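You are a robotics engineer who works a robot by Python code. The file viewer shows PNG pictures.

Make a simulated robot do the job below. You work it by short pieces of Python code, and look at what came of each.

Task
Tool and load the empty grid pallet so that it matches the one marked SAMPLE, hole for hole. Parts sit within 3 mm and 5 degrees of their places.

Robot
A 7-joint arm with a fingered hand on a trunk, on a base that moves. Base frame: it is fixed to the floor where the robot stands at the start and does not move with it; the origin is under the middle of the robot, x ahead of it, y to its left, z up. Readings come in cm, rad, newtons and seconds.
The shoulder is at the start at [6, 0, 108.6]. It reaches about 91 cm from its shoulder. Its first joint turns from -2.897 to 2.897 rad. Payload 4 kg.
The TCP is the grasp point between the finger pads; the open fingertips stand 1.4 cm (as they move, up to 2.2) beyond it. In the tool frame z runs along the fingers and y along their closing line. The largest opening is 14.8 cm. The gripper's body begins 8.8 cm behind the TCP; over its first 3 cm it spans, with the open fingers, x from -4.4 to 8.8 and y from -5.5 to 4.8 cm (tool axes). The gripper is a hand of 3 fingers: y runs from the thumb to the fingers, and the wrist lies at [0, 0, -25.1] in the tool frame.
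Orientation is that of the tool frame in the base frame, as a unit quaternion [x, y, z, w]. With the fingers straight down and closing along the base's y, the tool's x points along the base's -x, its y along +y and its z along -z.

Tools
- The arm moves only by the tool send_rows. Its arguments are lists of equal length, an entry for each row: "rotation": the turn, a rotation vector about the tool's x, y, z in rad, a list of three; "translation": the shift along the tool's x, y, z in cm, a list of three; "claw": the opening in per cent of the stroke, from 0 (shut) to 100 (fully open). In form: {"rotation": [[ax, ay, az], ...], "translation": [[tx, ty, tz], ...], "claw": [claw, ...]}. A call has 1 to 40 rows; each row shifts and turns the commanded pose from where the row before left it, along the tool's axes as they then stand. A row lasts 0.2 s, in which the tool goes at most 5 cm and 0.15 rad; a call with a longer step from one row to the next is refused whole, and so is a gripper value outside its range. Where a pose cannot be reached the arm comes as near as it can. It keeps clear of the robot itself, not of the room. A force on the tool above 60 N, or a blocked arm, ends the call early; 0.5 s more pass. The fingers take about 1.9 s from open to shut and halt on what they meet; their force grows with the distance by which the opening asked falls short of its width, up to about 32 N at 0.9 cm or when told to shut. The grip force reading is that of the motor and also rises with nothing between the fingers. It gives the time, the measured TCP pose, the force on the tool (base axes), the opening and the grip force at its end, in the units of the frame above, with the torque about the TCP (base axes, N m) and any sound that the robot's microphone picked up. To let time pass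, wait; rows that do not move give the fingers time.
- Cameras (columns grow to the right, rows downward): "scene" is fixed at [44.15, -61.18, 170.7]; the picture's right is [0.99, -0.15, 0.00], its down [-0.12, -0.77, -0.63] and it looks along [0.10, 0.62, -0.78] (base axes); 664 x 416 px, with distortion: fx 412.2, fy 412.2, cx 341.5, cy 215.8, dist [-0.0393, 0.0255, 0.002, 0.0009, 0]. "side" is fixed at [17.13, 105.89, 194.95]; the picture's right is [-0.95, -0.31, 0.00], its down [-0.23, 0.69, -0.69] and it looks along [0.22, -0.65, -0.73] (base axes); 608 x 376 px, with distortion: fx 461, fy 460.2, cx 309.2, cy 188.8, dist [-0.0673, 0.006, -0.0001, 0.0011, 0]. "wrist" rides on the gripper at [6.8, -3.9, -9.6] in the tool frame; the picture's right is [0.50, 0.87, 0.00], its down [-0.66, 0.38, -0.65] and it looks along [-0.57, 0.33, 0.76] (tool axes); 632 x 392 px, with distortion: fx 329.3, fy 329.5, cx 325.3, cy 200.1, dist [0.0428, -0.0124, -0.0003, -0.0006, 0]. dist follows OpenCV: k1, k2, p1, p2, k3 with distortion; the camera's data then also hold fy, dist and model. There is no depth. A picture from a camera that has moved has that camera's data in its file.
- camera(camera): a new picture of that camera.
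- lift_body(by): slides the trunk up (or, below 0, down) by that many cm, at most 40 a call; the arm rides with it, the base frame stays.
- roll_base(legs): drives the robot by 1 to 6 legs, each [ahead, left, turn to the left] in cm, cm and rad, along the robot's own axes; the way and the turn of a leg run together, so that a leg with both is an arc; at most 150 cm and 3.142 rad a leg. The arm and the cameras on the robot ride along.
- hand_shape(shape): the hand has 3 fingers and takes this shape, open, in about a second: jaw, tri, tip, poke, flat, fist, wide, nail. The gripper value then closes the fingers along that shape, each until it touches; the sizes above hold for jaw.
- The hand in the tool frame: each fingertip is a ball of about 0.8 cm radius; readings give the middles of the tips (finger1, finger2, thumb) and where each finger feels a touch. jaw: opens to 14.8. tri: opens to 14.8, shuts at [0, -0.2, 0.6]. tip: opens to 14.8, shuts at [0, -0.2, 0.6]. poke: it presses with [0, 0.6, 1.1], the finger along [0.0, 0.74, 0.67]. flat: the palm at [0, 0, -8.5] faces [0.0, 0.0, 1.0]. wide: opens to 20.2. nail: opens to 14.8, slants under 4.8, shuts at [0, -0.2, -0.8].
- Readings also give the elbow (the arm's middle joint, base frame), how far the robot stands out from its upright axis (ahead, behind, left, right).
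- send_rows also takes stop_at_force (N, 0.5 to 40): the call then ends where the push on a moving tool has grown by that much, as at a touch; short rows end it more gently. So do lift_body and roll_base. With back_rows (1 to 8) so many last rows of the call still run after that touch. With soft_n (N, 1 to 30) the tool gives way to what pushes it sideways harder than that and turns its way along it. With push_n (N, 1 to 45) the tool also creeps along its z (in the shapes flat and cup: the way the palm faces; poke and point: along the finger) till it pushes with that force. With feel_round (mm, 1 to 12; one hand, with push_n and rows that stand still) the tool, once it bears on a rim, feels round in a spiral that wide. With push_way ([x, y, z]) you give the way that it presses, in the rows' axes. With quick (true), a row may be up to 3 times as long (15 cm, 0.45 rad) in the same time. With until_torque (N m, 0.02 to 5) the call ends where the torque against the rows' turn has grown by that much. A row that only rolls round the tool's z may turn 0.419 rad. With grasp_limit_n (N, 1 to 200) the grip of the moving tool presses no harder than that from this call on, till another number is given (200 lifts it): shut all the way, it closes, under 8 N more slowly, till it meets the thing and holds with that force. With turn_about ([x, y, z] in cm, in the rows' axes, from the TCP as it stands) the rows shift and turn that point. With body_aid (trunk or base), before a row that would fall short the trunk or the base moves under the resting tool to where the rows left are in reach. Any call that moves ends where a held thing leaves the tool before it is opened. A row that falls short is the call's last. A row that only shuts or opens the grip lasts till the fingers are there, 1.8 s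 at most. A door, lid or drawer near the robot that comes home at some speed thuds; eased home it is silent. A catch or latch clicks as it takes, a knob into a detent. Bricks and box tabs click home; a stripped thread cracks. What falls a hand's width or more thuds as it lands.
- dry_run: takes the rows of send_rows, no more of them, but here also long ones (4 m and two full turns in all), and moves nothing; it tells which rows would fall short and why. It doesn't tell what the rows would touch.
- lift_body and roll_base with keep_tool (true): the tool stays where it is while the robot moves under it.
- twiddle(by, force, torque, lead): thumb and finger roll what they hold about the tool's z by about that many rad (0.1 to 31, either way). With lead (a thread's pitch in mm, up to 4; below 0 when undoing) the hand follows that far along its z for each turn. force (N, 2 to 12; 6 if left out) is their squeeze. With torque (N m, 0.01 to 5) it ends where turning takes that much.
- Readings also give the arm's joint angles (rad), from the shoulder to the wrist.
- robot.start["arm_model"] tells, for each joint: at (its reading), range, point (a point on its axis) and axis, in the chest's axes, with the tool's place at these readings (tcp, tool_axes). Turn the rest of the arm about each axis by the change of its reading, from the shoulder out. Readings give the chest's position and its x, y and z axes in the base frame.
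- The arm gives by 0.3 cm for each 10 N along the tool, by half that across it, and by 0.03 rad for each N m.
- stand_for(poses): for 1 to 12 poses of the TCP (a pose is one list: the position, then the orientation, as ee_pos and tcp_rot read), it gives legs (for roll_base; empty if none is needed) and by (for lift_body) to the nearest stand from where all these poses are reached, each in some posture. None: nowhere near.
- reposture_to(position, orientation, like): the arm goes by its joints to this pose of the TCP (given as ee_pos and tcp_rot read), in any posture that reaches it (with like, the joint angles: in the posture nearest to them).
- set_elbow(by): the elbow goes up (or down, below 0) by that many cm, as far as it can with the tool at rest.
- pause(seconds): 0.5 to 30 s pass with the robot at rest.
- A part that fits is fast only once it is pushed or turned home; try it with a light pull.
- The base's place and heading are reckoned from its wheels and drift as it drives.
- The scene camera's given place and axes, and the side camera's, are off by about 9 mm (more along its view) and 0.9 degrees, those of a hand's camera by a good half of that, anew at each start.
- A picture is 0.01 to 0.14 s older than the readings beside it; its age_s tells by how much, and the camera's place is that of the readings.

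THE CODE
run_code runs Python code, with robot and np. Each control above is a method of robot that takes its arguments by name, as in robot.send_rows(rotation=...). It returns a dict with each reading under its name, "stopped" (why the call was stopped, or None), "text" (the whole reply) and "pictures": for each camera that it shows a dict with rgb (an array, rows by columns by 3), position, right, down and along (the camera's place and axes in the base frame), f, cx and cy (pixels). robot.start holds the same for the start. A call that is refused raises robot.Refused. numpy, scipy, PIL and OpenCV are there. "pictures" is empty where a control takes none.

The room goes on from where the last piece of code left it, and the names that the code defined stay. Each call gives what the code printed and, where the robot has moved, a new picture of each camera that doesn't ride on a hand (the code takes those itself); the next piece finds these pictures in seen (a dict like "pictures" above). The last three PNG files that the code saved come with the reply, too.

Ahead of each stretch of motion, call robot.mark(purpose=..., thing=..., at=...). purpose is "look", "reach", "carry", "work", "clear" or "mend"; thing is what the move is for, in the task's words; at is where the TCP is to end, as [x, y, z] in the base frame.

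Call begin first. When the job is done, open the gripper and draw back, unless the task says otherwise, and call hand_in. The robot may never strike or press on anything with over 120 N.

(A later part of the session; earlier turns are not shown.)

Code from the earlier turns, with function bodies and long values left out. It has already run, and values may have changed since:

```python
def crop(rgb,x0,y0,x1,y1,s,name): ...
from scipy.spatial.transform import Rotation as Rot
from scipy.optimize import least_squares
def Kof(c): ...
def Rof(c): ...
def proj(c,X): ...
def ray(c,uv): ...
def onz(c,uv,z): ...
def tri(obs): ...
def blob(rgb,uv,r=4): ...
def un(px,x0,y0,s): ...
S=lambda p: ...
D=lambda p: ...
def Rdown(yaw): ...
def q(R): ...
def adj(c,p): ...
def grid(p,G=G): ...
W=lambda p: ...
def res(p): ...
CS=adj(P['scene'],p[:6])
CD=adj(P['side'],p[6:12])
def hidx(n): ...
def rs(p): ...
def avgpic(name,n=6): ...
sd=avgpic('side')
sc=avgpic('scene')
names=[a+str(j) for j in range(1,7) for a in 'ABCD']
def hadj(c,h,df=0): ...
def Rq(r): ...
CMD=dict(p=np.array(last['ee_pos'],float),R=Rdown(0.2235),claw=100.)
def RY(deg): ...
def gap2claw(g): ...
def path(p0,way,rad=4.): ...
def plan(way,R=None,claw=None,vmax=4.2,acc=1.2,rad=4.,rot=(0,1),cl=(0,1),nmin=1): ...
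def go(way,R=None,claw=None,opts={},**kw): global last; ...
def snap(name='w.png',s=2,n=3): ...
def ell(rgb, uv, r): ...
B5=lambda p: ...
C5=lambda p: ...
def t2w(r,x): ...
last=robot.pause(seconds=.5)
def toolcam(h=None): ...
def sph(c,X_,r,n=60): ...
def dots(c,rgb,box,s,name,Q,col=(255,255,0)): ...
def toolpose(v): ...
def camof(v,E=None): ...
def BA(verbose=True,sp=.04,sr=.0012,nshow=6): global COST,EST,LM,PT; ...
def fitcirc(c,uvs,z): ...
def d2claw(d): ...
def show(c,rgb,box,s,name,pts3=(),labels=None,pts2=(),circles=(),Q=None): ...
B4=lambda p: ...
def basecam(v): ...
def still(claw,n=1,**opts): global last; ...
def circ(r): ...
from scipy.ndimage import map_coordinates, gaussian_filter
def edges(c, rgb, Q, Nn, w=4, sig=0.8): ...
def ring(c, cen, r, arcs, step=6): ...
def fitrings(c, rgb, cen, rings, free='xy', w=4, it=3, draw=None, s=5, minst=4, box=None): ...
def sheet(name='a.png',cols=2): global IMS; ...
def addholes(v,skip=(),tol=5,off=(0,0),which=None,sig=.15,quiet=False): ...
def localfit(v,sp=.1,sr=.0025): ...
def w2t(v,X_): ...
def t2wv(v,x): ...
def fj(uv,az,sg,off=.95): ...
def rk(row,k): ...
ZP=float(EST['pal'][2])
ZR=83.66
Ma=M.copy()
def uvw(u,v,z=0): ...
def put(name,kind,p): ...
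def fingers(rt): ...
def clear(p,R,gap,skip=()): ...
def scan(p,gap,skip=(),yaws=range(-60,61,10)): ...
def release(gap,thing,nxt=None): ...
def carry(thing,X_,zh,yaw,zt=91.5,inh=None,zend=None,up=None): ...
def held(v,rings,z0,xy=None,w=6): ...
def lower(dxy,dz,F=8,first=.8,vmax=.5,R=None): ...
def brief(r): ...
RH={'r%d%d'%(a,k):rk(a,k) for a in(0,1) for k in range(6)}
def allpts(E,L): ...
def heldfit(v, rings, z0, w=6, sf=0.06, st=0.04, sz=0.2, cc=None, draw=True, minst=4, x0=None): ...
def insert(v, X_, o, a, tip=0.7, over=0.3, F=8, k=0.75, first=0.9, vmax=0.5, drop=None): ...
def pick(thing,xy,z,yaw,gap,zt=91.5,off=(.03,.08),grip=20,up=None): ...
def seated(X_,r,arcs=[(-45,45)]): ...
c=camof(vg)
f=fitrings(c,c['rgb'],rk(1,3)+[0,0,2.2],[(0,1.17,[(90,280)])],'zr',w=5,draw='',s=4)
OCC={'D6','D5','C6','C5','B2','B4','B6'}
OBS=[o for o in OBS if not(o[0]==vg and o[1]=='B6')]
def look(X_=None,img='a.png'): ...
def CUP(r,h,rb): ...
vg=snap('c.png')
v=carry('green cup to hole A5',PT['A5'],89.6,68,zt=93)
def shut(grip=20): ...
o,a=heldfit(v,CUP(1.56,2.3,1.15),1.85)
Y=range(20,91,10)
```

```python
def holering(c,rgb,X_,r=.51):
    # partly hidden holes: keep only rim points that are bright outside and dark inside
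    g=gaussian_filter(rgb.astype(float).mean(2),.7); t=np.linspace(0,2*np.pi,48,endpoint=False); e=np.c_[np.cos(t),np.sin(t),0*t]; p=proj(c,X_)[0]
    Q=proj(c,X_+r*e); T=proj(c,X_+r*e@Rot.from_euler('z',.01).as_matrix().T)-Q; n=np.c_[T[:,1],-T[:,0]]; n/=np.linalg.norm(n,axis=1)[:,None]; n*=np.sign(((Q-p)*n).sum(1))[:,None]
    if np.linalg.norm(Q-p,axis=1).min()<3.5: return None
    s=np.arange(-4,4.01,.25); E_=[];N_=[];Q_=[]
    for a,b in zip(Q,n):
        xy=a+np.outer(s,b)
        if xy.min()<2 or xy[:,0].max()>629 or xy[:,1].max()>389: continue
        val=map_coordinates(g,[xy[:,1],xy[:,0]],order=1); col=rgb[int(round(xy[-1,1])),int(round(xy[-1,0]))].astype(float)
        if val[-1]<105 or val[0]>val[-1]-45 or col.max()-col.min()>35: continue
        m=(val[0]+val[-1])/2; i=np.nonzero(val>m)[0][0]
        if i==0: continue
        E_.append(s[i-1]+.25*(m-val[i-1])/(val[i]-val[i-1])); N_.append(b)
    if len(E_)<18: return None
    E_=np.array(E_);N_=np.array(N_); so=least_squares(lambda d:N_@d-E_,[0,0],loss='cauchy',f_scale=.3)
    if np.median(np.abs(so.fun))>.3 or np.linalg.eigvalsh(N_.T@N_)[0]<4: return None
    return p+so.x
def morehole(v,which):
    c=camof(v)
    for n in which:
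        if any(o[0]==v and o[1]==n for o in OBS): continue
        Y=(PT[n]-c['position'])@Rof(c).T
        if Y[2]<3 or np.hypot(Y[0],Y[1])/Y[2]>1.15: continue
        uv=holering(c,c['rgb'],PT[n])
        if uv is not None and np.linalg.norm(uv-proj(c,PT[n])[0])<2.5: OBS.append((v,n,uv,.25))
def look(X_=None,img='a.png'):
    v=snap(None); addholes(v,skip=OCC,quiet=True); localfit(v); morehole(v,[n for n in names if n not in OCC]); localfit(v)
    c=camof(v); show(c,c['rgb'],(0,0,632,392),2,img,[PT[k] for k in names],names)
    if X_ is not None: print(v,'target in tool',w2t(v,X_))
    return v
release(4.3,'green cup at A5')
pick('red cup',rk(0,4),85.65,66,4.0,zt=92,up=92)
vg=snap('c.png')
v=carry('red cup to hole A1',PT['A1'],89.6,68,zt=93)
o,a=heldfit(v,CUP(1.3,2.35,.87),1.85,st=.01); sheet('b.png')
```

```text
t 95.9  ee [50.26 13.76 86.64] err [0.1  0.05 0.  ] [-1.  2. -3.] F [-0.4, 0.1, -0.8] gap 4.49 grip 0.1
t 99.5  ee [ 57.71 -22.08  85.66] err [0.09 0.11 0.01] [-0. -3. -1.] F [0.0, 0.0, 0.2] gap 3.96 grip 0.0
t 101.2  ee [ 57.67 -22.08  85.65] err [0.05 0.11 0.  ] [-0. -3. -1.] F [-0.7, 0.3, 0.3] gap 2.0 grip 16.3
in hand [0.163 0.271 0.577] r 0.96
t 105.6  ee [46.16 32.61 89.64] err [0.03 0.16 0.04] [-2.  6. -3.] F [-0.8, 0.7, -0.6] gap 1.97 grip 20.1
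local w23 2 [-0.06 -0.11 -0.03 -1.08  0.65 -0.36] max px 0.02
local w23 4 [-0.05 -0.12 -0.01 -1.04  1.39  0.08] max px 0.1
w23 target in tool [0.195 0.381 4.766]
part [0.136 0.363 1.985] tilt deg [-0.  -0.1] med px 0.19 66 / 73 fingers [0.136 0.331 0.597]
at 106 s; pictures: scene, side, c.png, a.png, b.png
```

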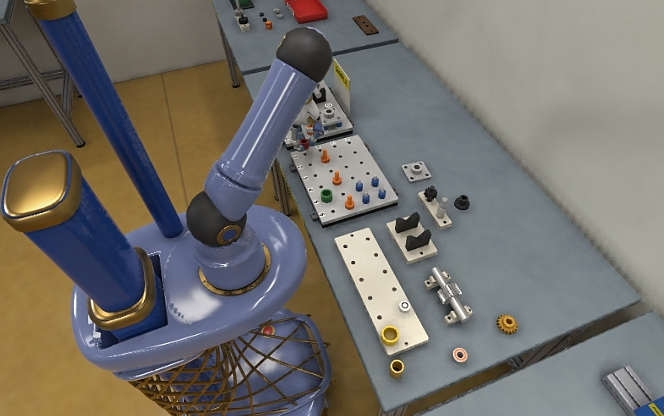

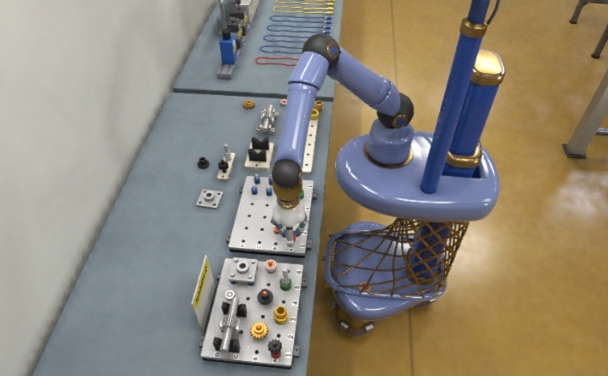

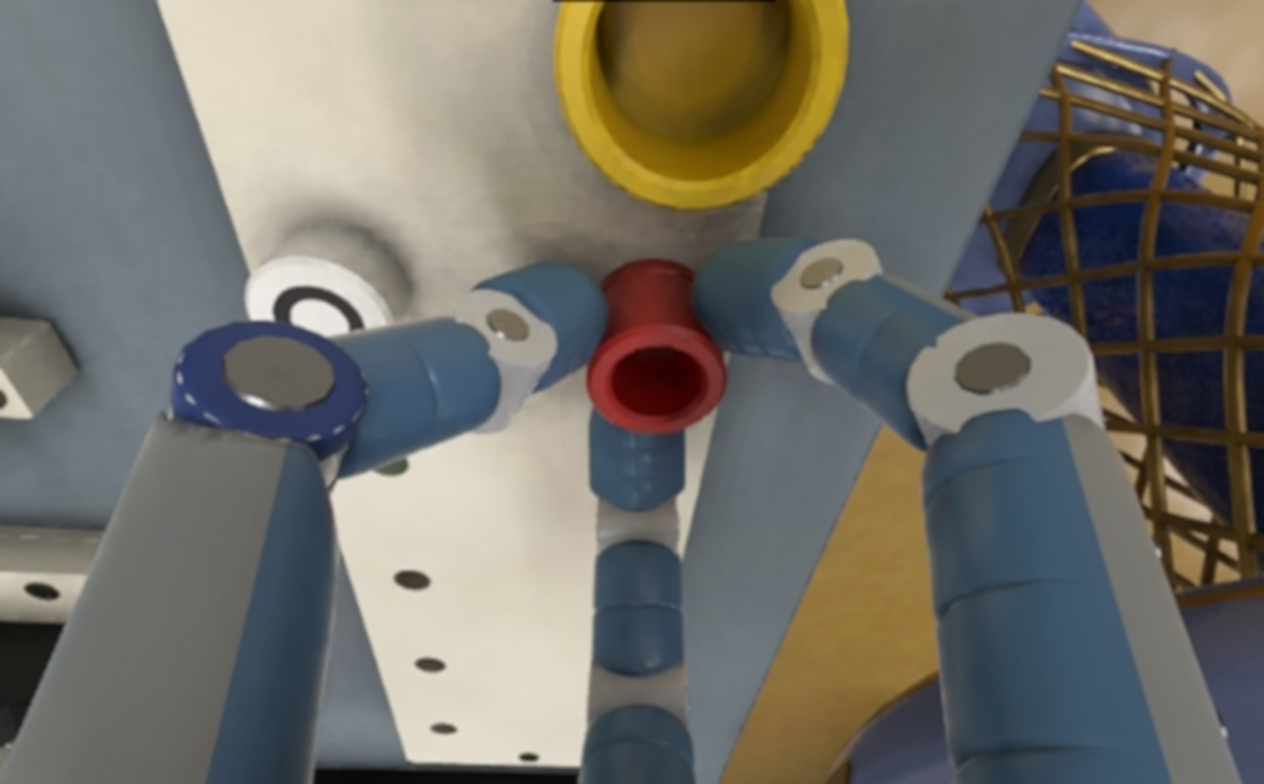

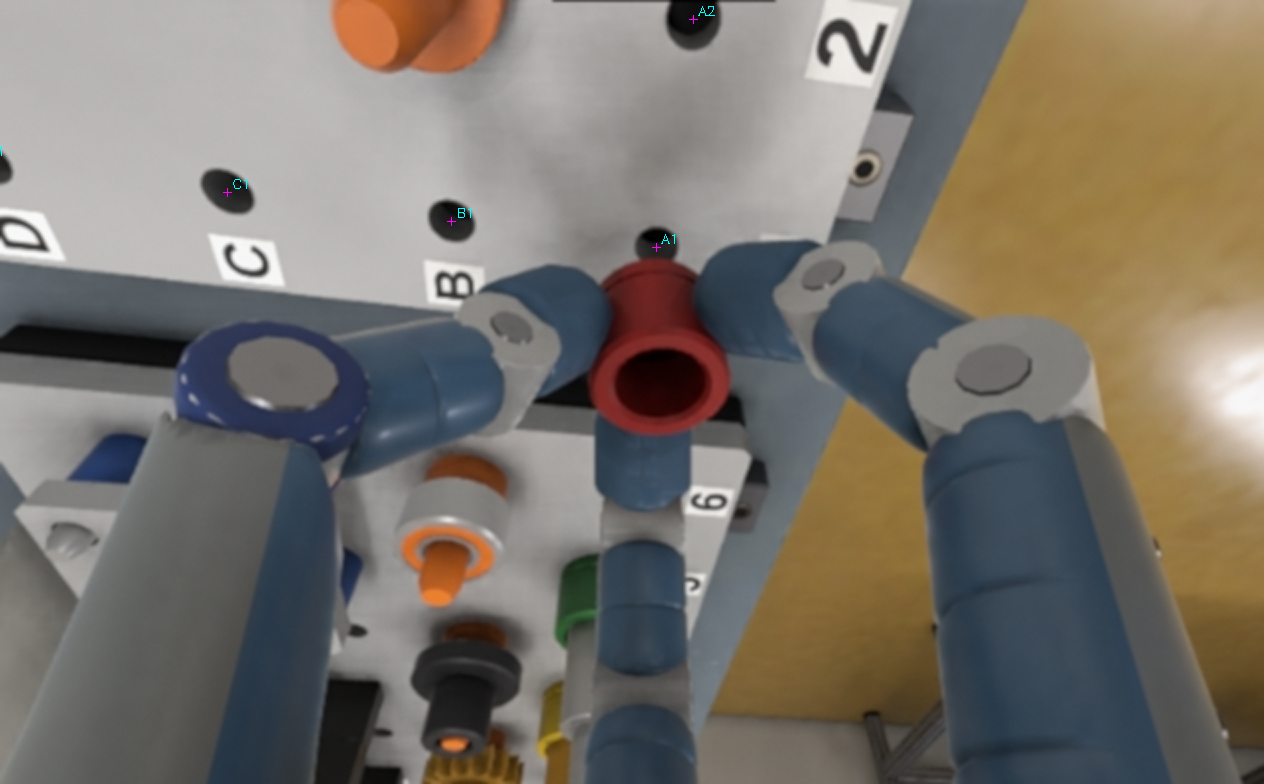

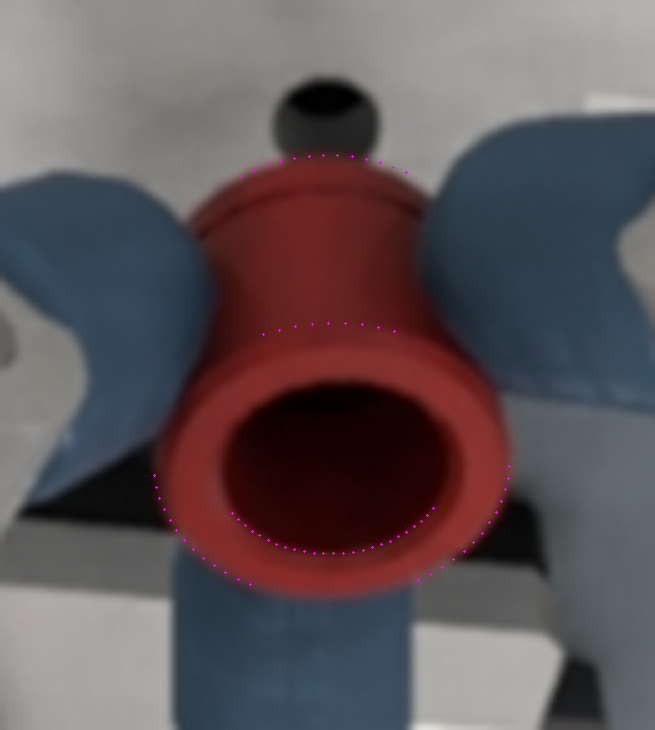

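```python
s_=insert(v,PT['A1'],o,a); OCC.add('A1'); d_=seated(PT['A1'],1.3,[(-30,30)]); assert s_<.4 and d_<.3
put('red','red',PT['A1']); CMD['p']+=[.05,.1,0]
print(clear(PT['A3']+[0,0,1.8],RY(70),5.,['yellow']))
release(3.9,'red cup at A1')
pick('yellow cup',rk(0,5),85.65,66,5.3,zt=92,up=92.5)
vg=snap('c.png')
v=carry('yellow cup to hole A3',PT['A3'],89.9,70,zt=93)
o,a=heldfit(v,CUP(1.9,2.35,1.47),1.9,st=.01); sheet('b.png')
```

```text
side [0.07 0.02 0.  ] turn deg [-0. -0. -0.] expect 2.78
t 107.5  ee [46.16 32.52 86.81] err [0.06 0.12 0.29] [ 0.  6. -3.] F [0.4, -1.2, 5.5] gap 1.99 grip 19.8
went 2.83 short by -0.05 torque [-0.03, 0.08, 0.03]
local w24 3 [-0.05 -0.07 -0.05 -0.57 -0.06  0.53] max px 0.04
local w24 3 [-0.05 -0.07 -0.05 -0.57 -0.06  0.53] max px 0.04
foot above its seat 0.05 (0.21, 11)
(1.44, 'or2')
t 109.8  ee [46.15 32.54 86.82] err [-0.    0.04  0.3 ] [-1.  4. -3.] F [0.1, -0.4, -0.7] gap 3.81 grip 0.0
t 114.5  ee [ 58.9  -27.41  85.68] err [ 0.13 -0.15  0.03] [-1.  4. -2.] F [-0.4, 0.5, -0.9] gap 5.18 grip 0.1
t 115.8  ee [ 58.88 -27.39  85.68] err [ 0.11 -0.13  0.03] [-1.  4. -2.] F [-0.5, 0.8, -0.5] gap 3.24 grip 20.1
in hand [0.041 0.057 0.53 ] r 1.6
t 120.1  ee [47.99 23.02 89.79] err [-0.06  0.01 -0.11] [-3.  0. -6.] F [0.4, -0.2, 0.7] gap 3.3 grip 19.7
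local w26 3 [ 0.03 -0.03  0.02 -0.25 -0.68  0.82] max px 0.03
local w26 6 [ 0.05 -0.05  0.03  0.4   0.3   1.26] max px 0.22
w26 target in tool [-0.036  0.142  5.069]
part [-0.149  0.145  1.988] tilt deg [-0.1 -0. ] med px 0.17 68 / 73 fingers [-0.099  0.185  0.573]
at 120 s; pictures: scene, side, c.png, a.png, b.png
```

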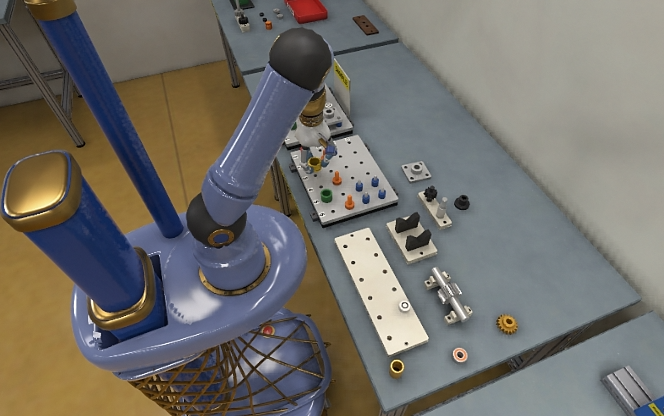

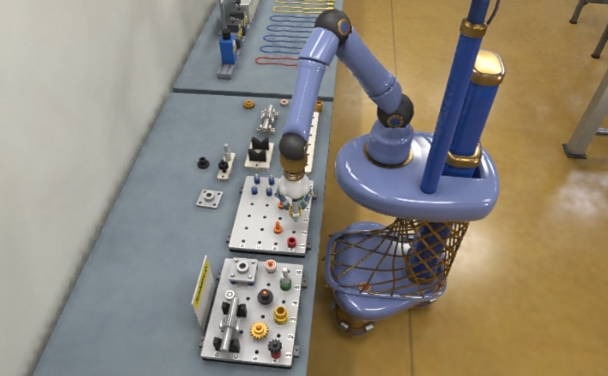

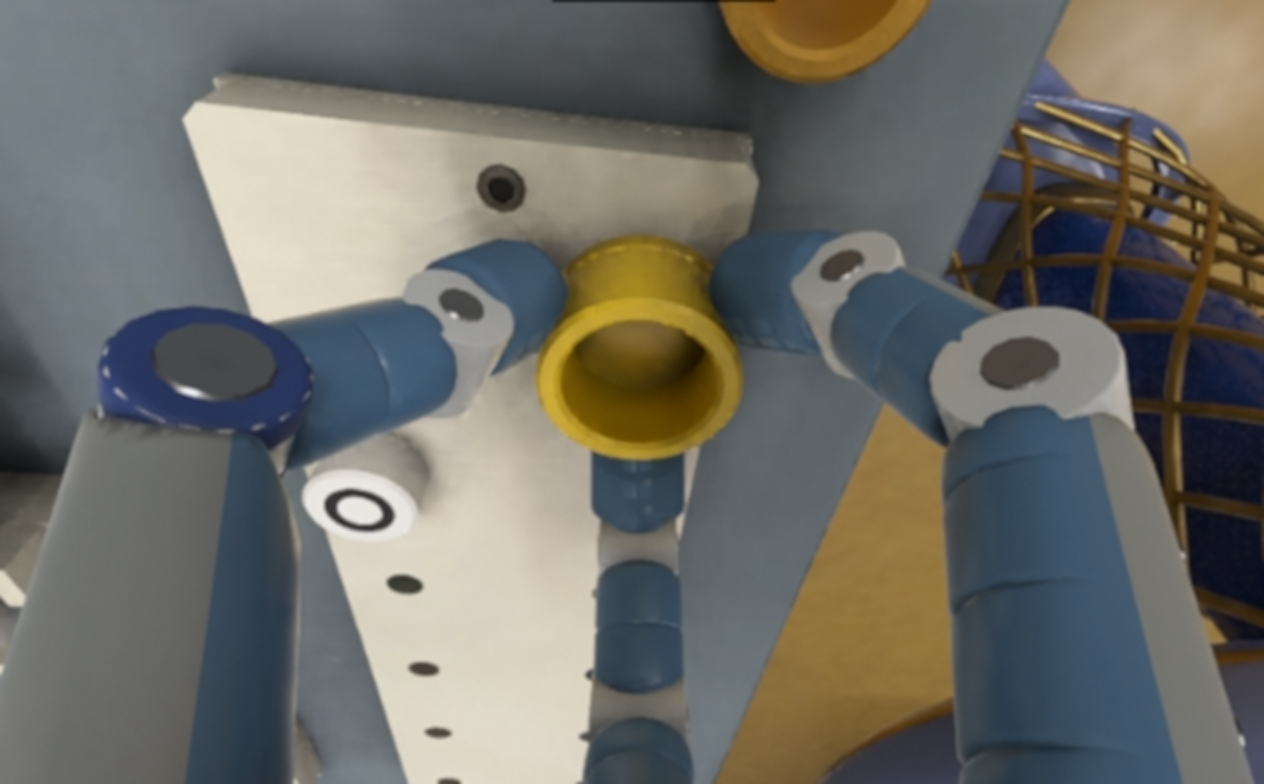

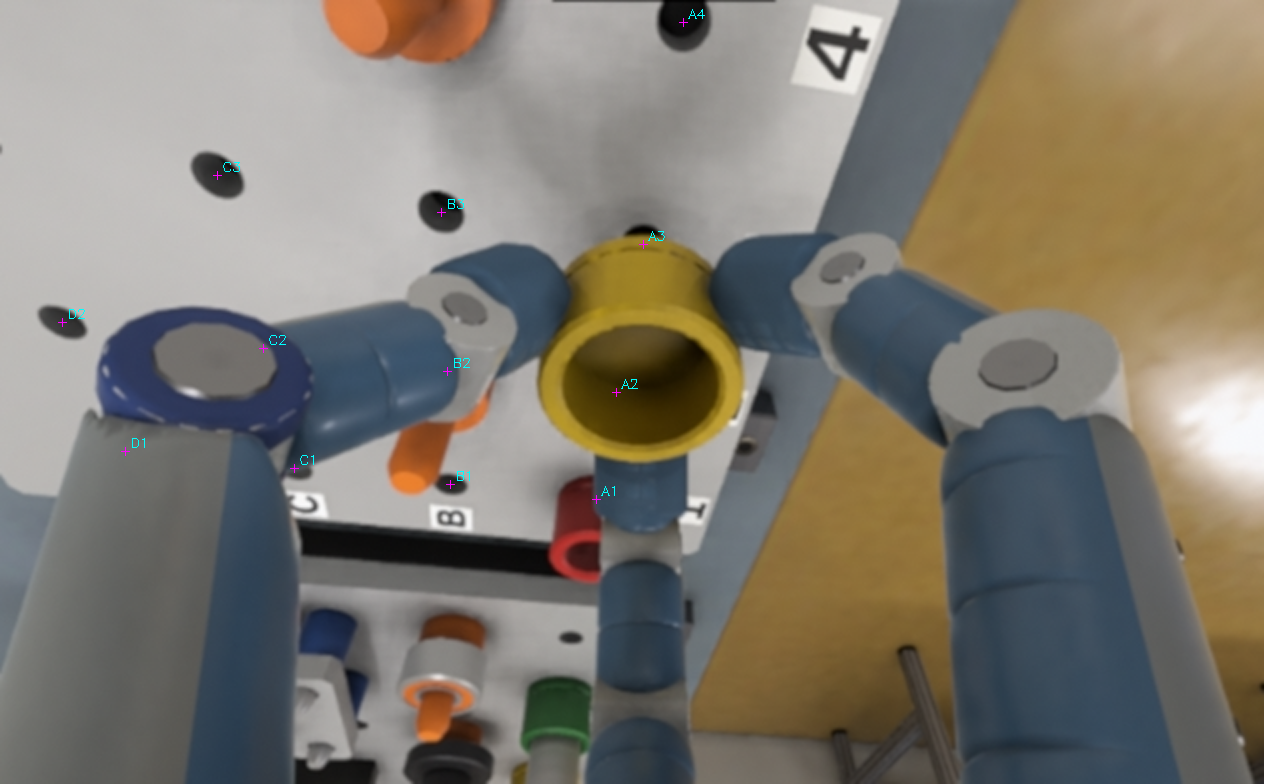

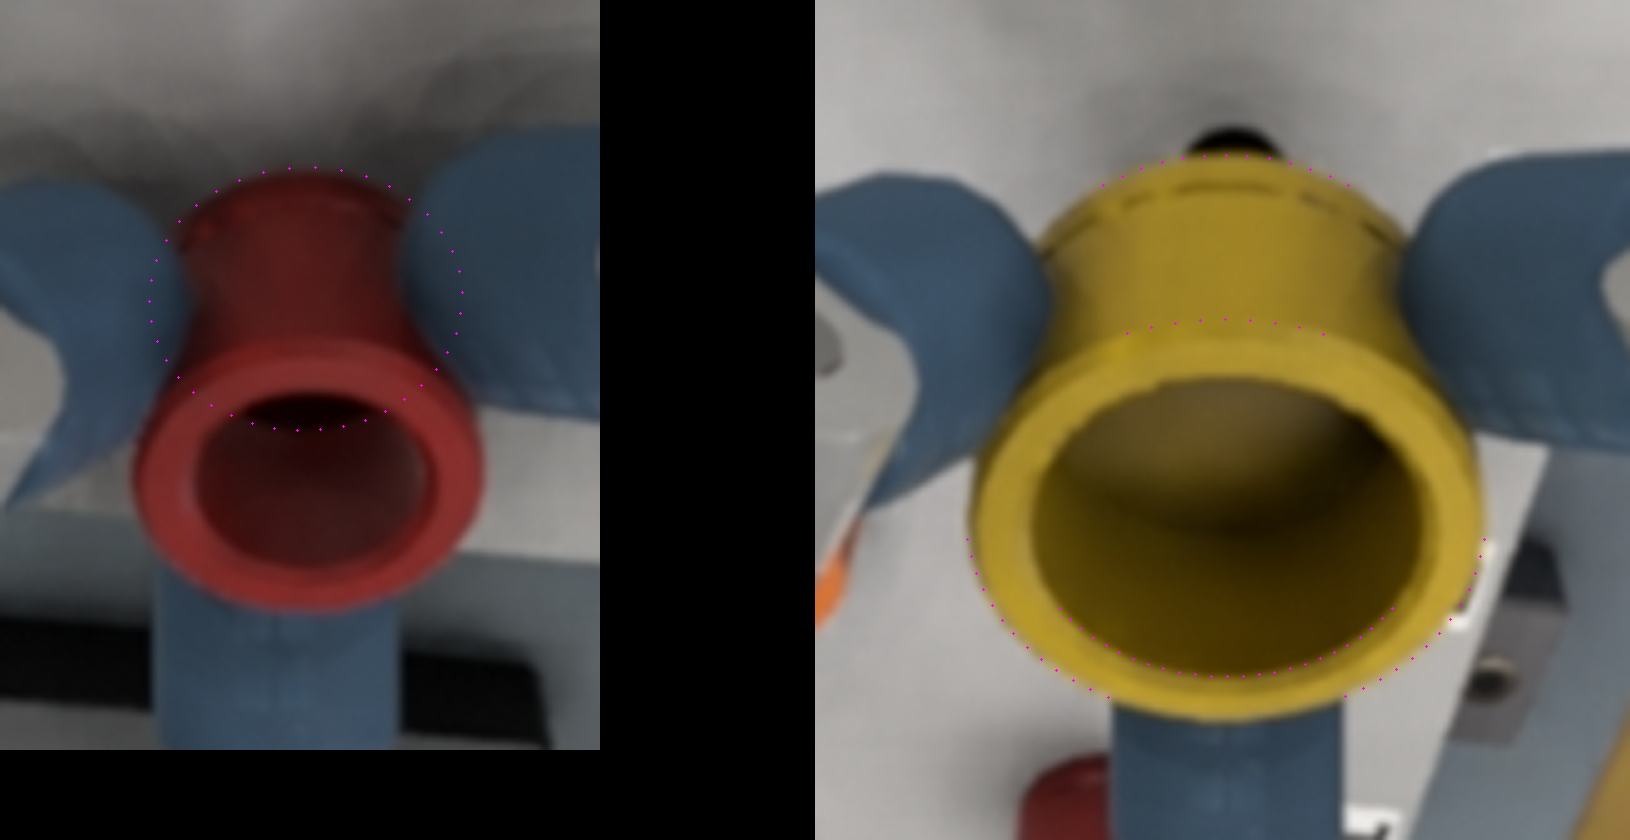

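```python
s_=insert(v,PT['A3'],o,a); OCC.add('A3'); d_=seated(PT['A3'],1.9,[(-30,30)]); assert s_<.4 and d_<.3
put('yellow','yellow',PT['A3'])
print(clear(PT['D4']+[0,0,1.35],RY(46),3.8,['white']))
release(4.9,'yellow cup at A3')
pick('white datum puck',rk(1,4),85.15,46,4.0,zt=92,up=92.3)
vg=snap('c.png')
v=carry('white datum puck to hole D4',PT['D4'],89.0,46,zt=92.5)
o,a=heldfit(v,[(0,1.3,[(-25,25)]),(-1.4,.76,[(0,355)]),(-1.4,.5,[(0,355)])],1.35,st=.015,w=5); sheet('b.png')
```

```text
side [ 0.12 -0.    0.  ] turn deg [-0. -0. -0.] expect 3.08
t 122.0  ee [48.2  22.77 86.74] err [ 0.17 -0.13  0.22] [ 0.  0. -6.] F [-1.7, 1.6, 5.7] gap 3.28 grip 19.5
went 3.05 short by 0.03 torque [0.05, 0.06, 0.01]
local w27 1 [-0.06  0.   -0.03 -0.12  0.5   0.34] max px 0.0
local w27 4 [-0.07 -0.01  0.02 -1.26  0.92  0.33] max px 0.24
foot above its seat 0.0 (0.13, 8)
(1.49, 'bl2')
t 124.0  ee [48.19 22.79 86.74] err [ 0.16 -0.11  0.22] [-1. -1. -6.] F [0.0, -0.1, -0.1] gap 5.05 grip 0.0
t 128.0  ee [ 63.84 -21.04  85.04] err [ 0.17 -0.2  -0.11] [1. 3. 2.] F [-0.1, 0.1, -0.1] gap 4.1 grip 0.1
t 129.5  ee [ 63.83 -21.01  85.06] err [ 0.16 -0.17 -0.09] [-1.  2.  2.] F [0.3, 0.3, 0.8] gap 2.26 grip 19.4
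in hand [-0.039  0.226  0.5  ] r 0.98
t 133.3  ee [63.52 21.35 88.84] err [ 0.25 -0.02 -0.16] [-1.  2.  2.] F [-0.1, 0.4, -0.2] gap 2.29 grip 19.6
local w29 7 [-0.16 -0.03  0.    0.5   1.11  0.44] max px 0.04
local w29 8 [-0.16 -0.03  0.    0.57  1.18  0.44] max px 0.08
w29 target in tool [-0.019  0.414  4.111]
part [-0.057  0.322  1.272] tilt deg [-0.5 -0.2] med px 0.14 155 / 155 fingers [-0.043  0.37   0.49 ]
at 133 s; pictures: scene, side, c.png, a.png, b.png
```

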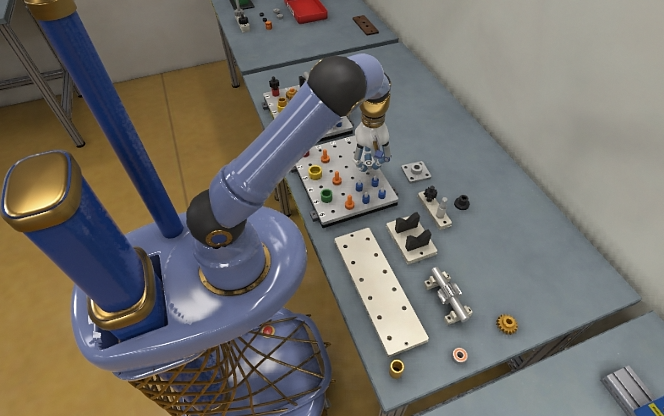

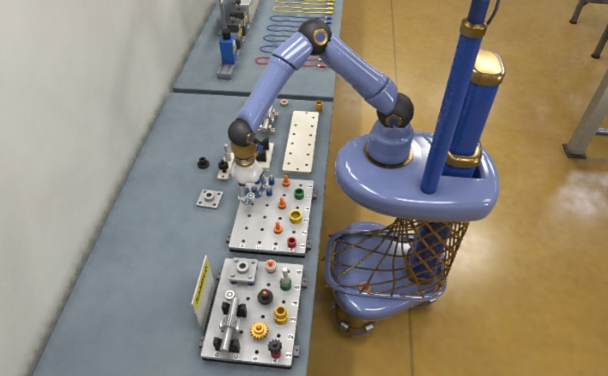

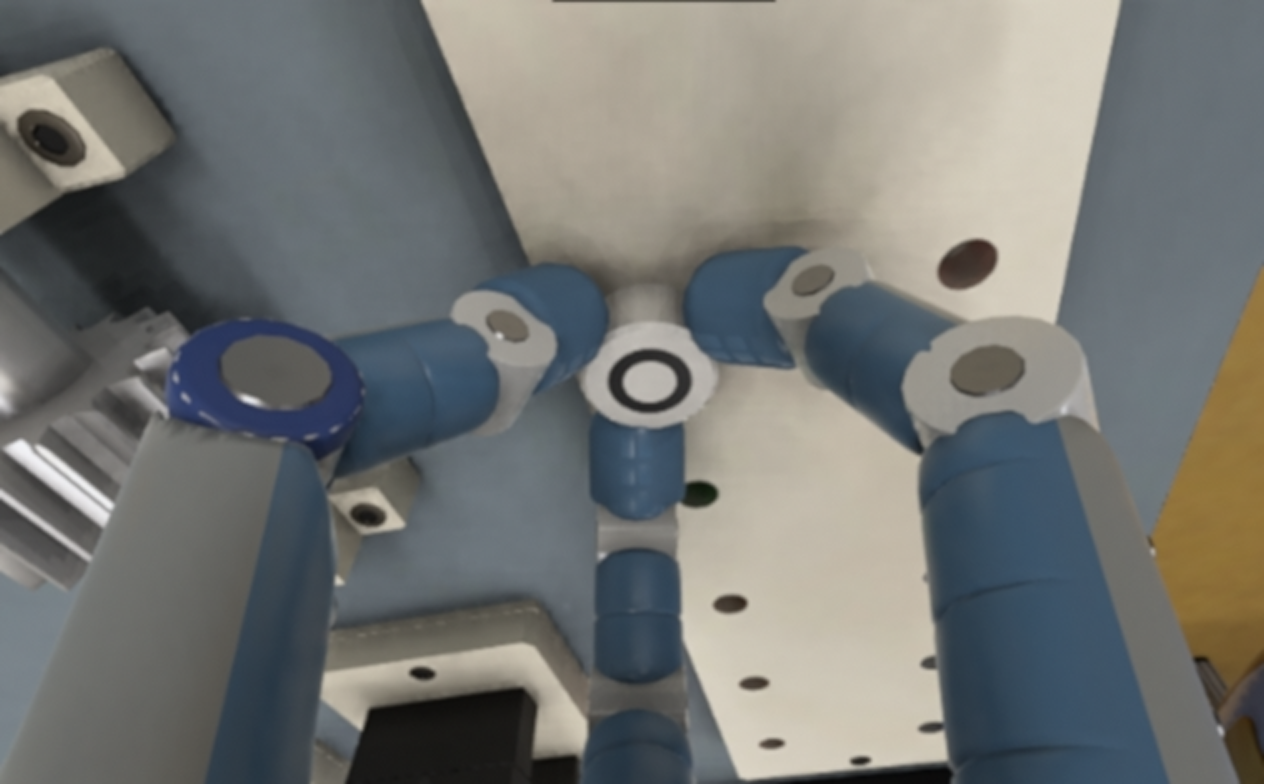

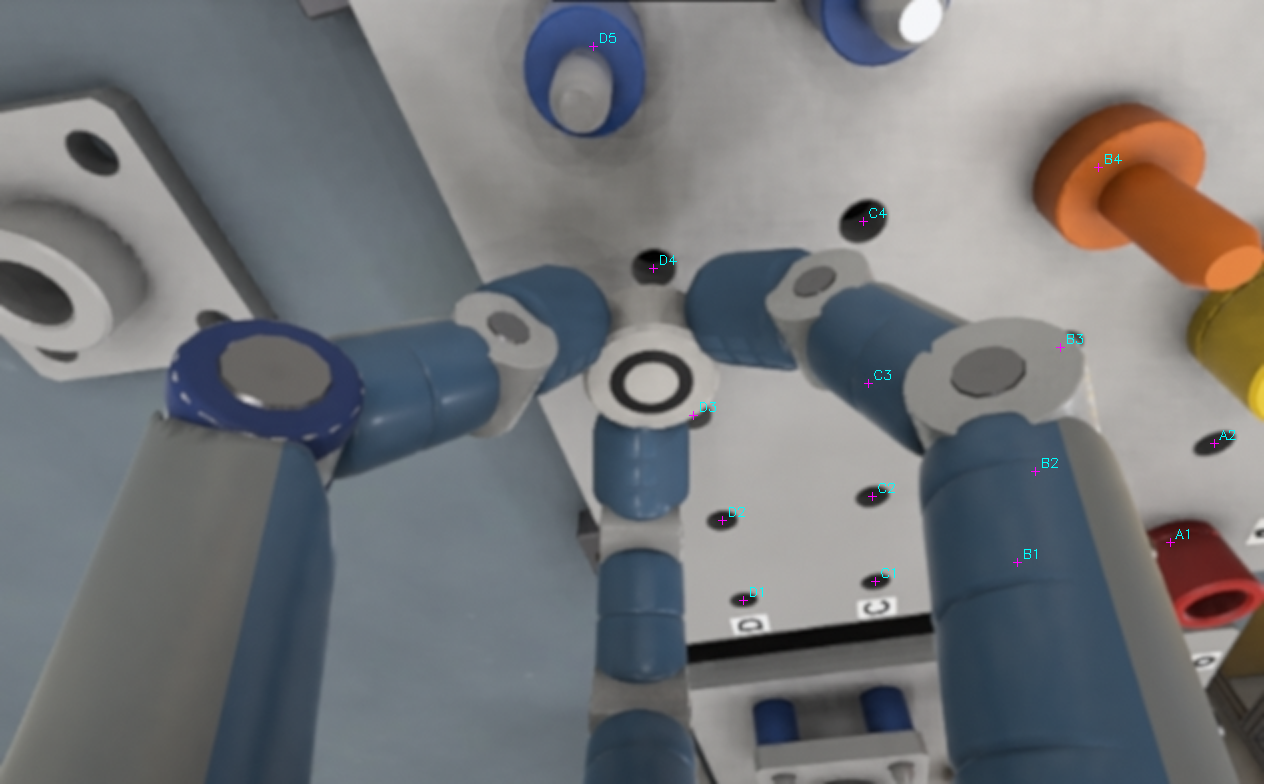

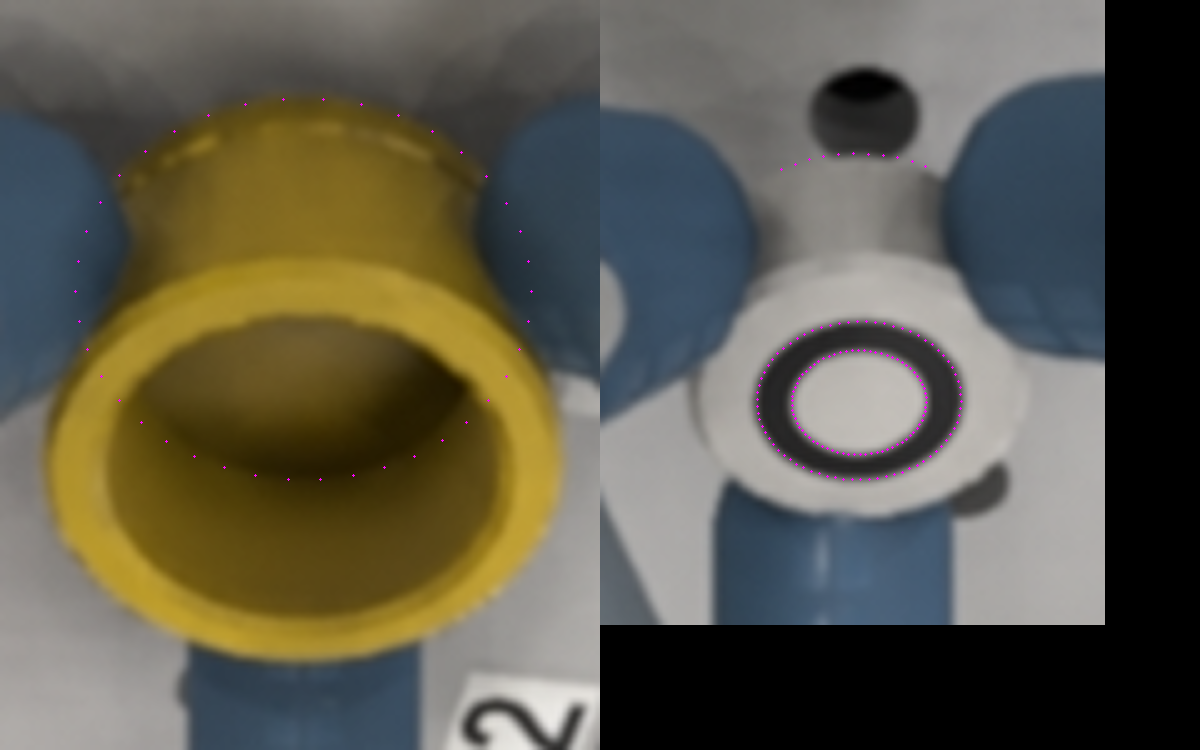

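```python
s_=insert(v,PT['D4'],o,a,over=.2); OCC.add('D4'); v=look(); c=camof(v)
f=fitrings(c,c['rgb'],PT['D4']+[0,0,1.4],[(0,.76,[(0,355)]),(0,.5,[(0,355)])],'xy',w=5); print('puck top vs seat',f[0]-PT['D4'],f[3:])
put('white','white',PT['D4'])
for v_ in ('w11','w19','w22','w25','w28'):
    addholes(v_,which=[k for k in RH if k not in('r15',)] if v_ in('w28',) else ['r00','r01','r02','r03','r10','r11','r12','r13'] if v_!='w11' else ['r00','A6','A5','A4'],quiet=True); localfit(v_)
IMS=[]
show(camof('w1'),camof('w1')['rgb'],(295,215,410,310),9,'a.png')
show(CS,sc['rgb'],(380,205,445,270),14,'b.png'); show(CD,sd['rgb'],(238,128,280,175),18,'c.png');
```

```text
side [0.05 0.1  0.  ] turn deg [-0.  0.  0.] expect 2.84
t 135.1  ee [63.28 21.36 86.27] err [ 0.11 -0.03  0.31] [2. 1. 2.] F [0.7, -0.2, 7.5] gap 2.29 grip 19.7
went 2.57 short by 0.27 torque [0.05, -0.03, 0.05]
local w30 4 [-0.05 -0.02 -0.01 -0.69  0.26  0.66] max px 0.02
local w30 8 [-0.04 -0.02 -0.02 -0.5   0.51  0.92] max px 0.1
puck top vs seat [-0.079  0.063  1.4  ] (0.29, 120)
local w19 3 [-0.01  0.01  0.01 -0.54 -0.01 -1.17] max px 0.05
local w22 3 [ 0.08 -0.02  0.04  1.87 -0.24 -1.3 ] max px 0.04
local w25 3 [-0.11  0.01 -0.01  0.47  0.85 -0.65] max px 0.06
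local w28 3 [-0.05  0.05  0.1   1.26  0.44  0.09] max px 0.03
at 135 s; pictures: scene, side, a.png, b.png, c.png
```

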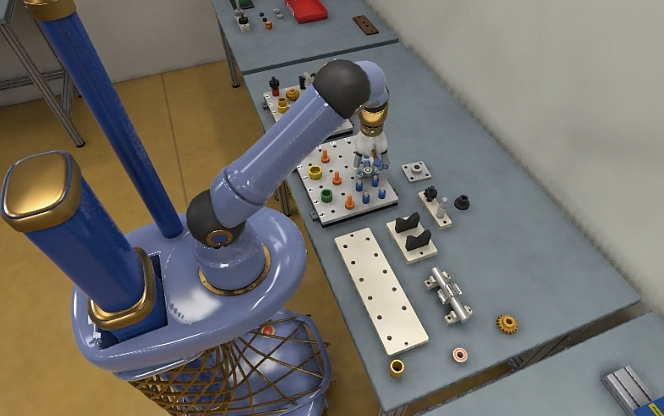

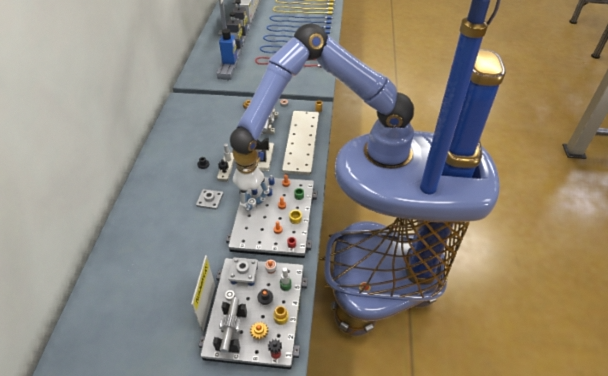

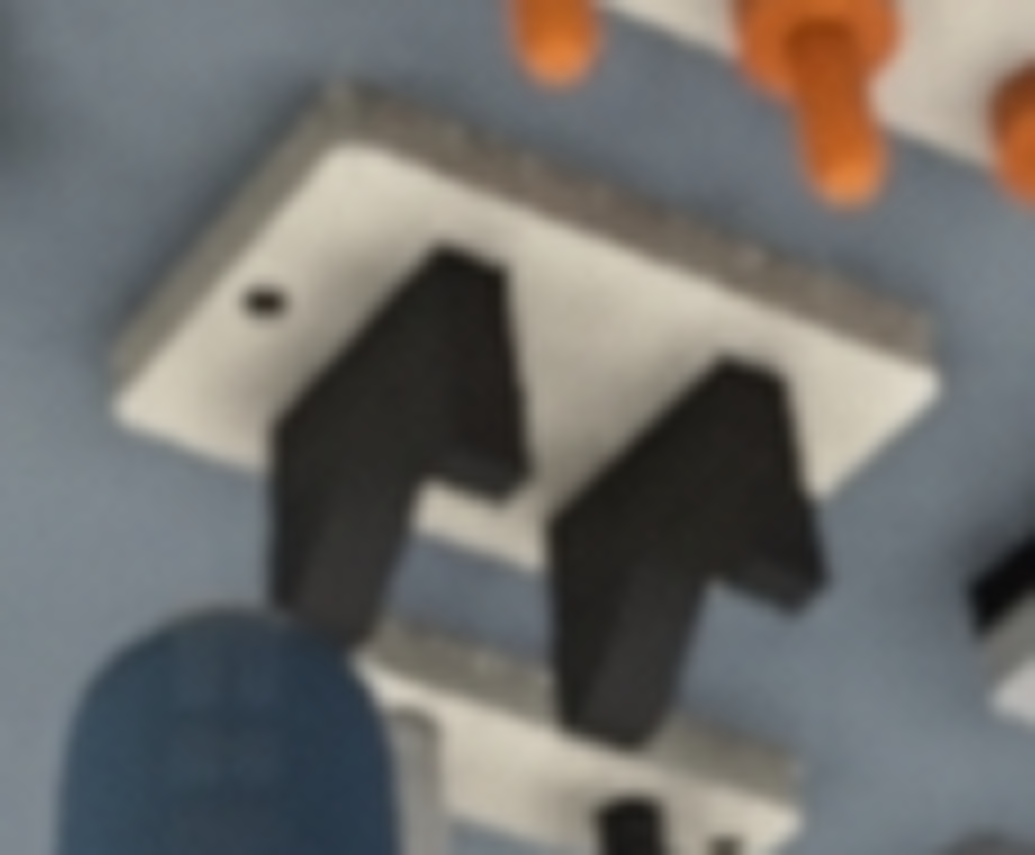

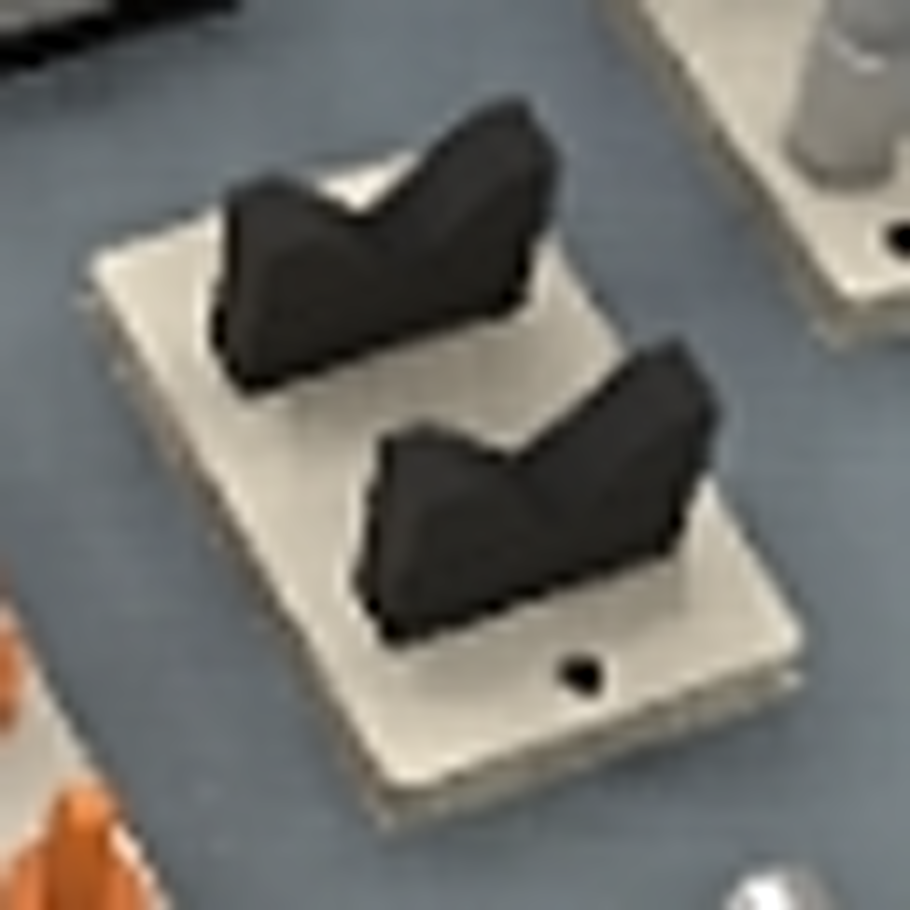

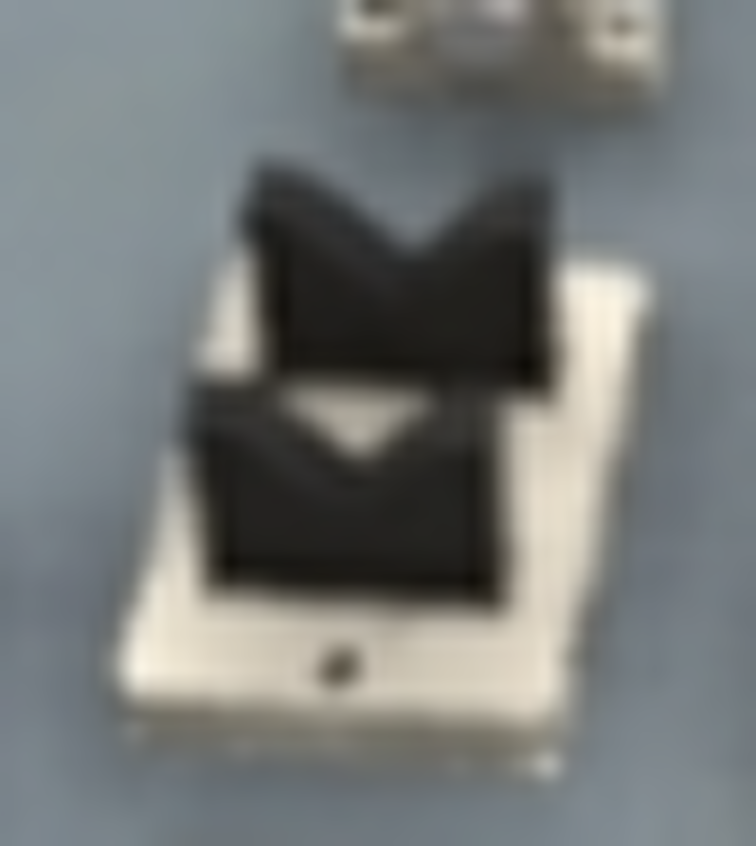

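```python
C9=lambda p:un(p,295,215,9); c=camof('w1')
print(onz(c,C9([(440,243),(503,266),(272,430),(722,355),(782,375),(550,522),(264,301)]),ZR)@Ma)
def vblock(L,T,H,Hn,Wf):
    prof=[(-L/2,0),(L/2,0),(L/2,H),(L/2-Wf,H),(0,Hn),(-L/2+Wf,H),(-L/2,H)]
    return np.array([[x,s*T/2,z] for s in(-1,1) for x,z in prof])
def wire(Vx,n=14):
    E_=[(i,(i+1)%7) for i in range(7)]; E_+=[(a+7,b+7) for a,b in E_]+[(i,i+7) for i in range(7)]
    return np.vstack([Vx[a]+np.linspace(0,1,max(int(np.linalg.norm(Vx[a]-Vx[b])*3),3))[:,None]*(Vx[b]-Vx[a]) for a,b in E_])
# vertex ids: 0..6 on the -v side, 7..13 on the +v side
VO=[('w1',1,0,C9((440,243))),('w1',1,7,C9((503,266))),('w1',1,1,C9((272,430))),('w1',1,13,C9((530,473))),('w1',1,12,C9((503,500))),('w1',1,2,C9((272,603))),
('w1',0,0,C9((722,355))),('w1',0,7,C9((782,375))),('w1',0,1,C9((550,522))),('w1',0,13,C9((830,583))),('w1',0,12,C9((800,612))),('w1',0,2,C9((562,725))),('w1',0,9,C9((640,752))),
('w2',1,0,W((107,201))),('w11',0,0,W((62,138))),('w11',0,7,W((143,211))),('w16',0,0,W((521,587))),('w16',0,13,W((520,750))),('w16',0,12,W((494,753))),('w28',1,0,W((525,689))),('w28',1,1,W((369,709))),('w19',0,0,W((356,645)))]
VO=[o for o in VO if o[0]!='w2']+[('w2',0,0,W((107,201))),('w2',0,7,W((156,242)))]
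def vb_world(p,k): return (vblock(*p[4:9])@Rot.from_euler('z',p[9]).as_matrix().T+[p[2*k],p[2*k+1],p[10]])@Ma.T
def rv_(p): return np.concatenate([proj(camof(v_),vb_world(p,k)[i])[0]-uv for v_,k,i,uv in VO]+[[(p[10]-ZR)*10]])
s=least_squares(rv_,[68,-13,68,-19,6,1.4,4.6,2.4,.6,0,ZR],loss='soft_l1'); VB=s.x; print(VB); print(s.fun[:-1].reshape(-1,2).round(1).T)
IMS=[]
for v_,box,s_ in (('w1',(295,215,410,310),6),('w16',(150,215,290,392),4),('w11',(0,50,150,330),3)):
    IMS.append(show(camof(v_),camof(v_)['rgb'],box,s_,None,Q=np.vstack([wire(vb_world(VB,k)) for k in (0,1)])))
sheet('a.png',3)
show(camof('scene'),sc['rgb'],(380,205,445,270),14,'b.png',Q=np.vstack([wire(vb_world(VB,k)) for k in (0,1)]));
```

```text
[[ 65.28  -20.821  83.66 ]
 [ 65.242 -19.55   83.66 ]
 [ 71.131 -20.78   83.66 ]
 [ 65.308 -14.833  83.66 ]
 [ 65.227 -13.565  83.66 ]
 [ 70.921 -14.8    83.66 ]
 [ 68.094 -22.704  83.66 ]]
[ 64.844 -19.063  65.838 -22.596   5.999   1.456   4.142 -13.762   0.575   0.388  86.846]
[[-13.   -9.8  -0.2 -11.4  -9.2   0.1 -19.5 -16.2  -8.  -18.4 -16.   -7.6  -6.4   0.3  20.2 -14.6  -3.1   0.2   0.5   5.9  21.8  -2.    7. ]
 [  0.5  -1.1   5.9  -0.3  -0.7  10.3  -7.8  -9.1  -0.8  -8.5  -9.1   0.2  -2.1   1.3   0.9 -24.8  -0.4   2.4  21.4  37.9   0.2   0.   -3.4]]
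at 135 s; pictures: b.png
```

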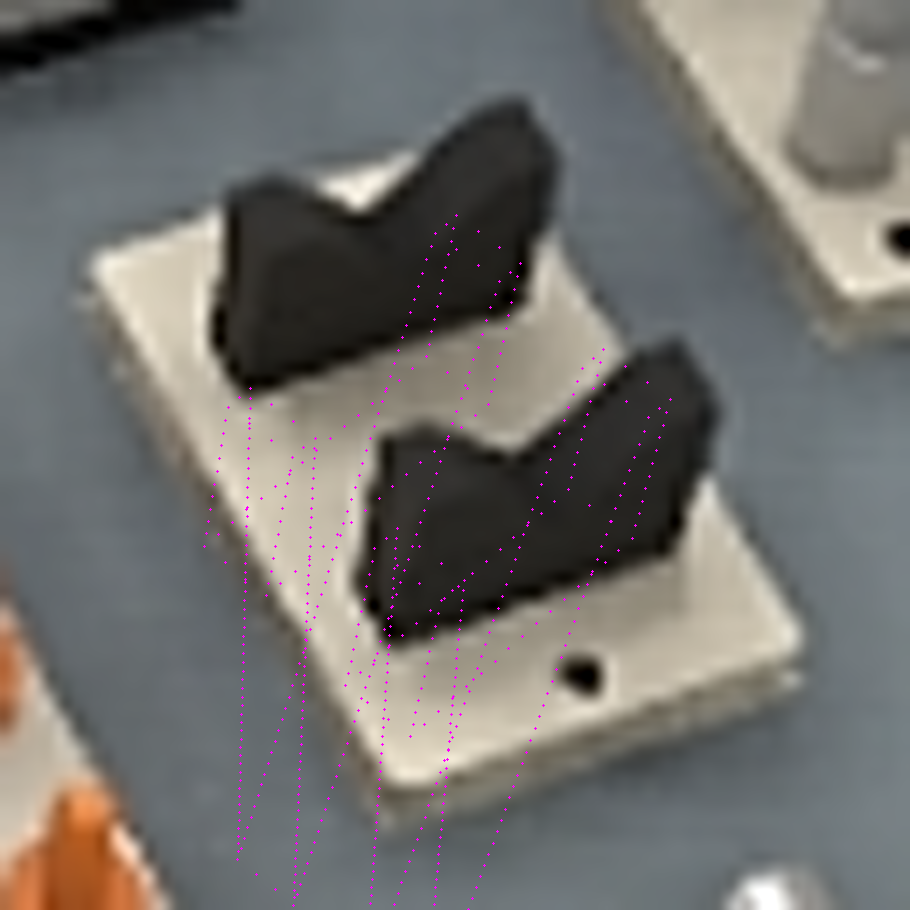

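```python
VO=[(v_,1 if v_=='w2' else k,i,uv) for v_,k,i,uv in VO]
for v_,k,i,uv in VO[13:]:
    if i in(0,1,7): print(v_,k,i,onz(camof(v_),uv,ZR)[0]@Ma)
VO=[(v_,1 if v_=='w11' else k,i,uv) for v_,k,i,uv in VO]
def rv_(p): return np.concatenate([proj(camof(v_),vb_world(p,k)[i])[0]-uv for v_,k,i,uv in VO]+[[(p[10]-ZR)*30,p[7]-2.3]])
s=least_squares(rv_,[68.2,-14.2,68.2,-20.2,6,1.3,4.6,2.3,.6,0,ZR],loss='cauchy'); VB=s.x; print(VB); print(s.fun[:-2].reshape(-1,2).round(1).T)
IMS=[]
for v_,box,s_ in (('w1',(295,215,410,310),5),('w16',(150,215,290,392),3),('w11',(0,50,150,330),2)):
    IMS.append(show(camof(v_),camof(v_)['rgb'],box,s_,None,Q=np.vstack([wire(vb_world(VB,k)) for k in (0,1)])))
IMS.append(show(camof('scene'),sc['rgb'],(380,205,445,270),8,None,Q=np.vstack([wire(vb_world(VB,k)) for k in (0,1)])))
sheet('a.png',2)
```

```text
w11 0 0 [ 65.221 -20.996  83.66 ]
w11 0 7 [ 65.158 -19.474  83.66 ]
w16 0 0 [ 65.288 -14.618  83.66 ]
w28 1 0 [ 65.265 -20.571  83.66 ]
w28 1 1 [ 71.185 -20.704  83.66 ]
w19 0 0 [ 65.227 -14.742  83.66 ]
w2 1 0 [ 65.249 -20.904  83.66 ]
w2 1 7 [ 65.249 -19.405  83.66 ]
[ 68.098 -14.124  68.033 -20.192   5.861   1.497   4.492   2.3     0.884   0.01   83.759]
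[[-0.2  1.  -0.2  0.1 -0.1  0.   0.2  1.1 -0.5  0.  -0.1  0.3 -0.6  1.1 -0.3 -0.6  0.8  0.2 -0.1  0.8 -0.  -0.7 -0.3]
 [-0.5  0.1 -0.3  0.5  0.8  3.8 -0.1  0.6  0.8  0.8  0.6  1.4  1.   0.4  0.5 -1.3 -1.3 -0.4 -1.5 -0.2  0.2 -1.4 -1.3]]
at 135 s; pictures: a.png
```

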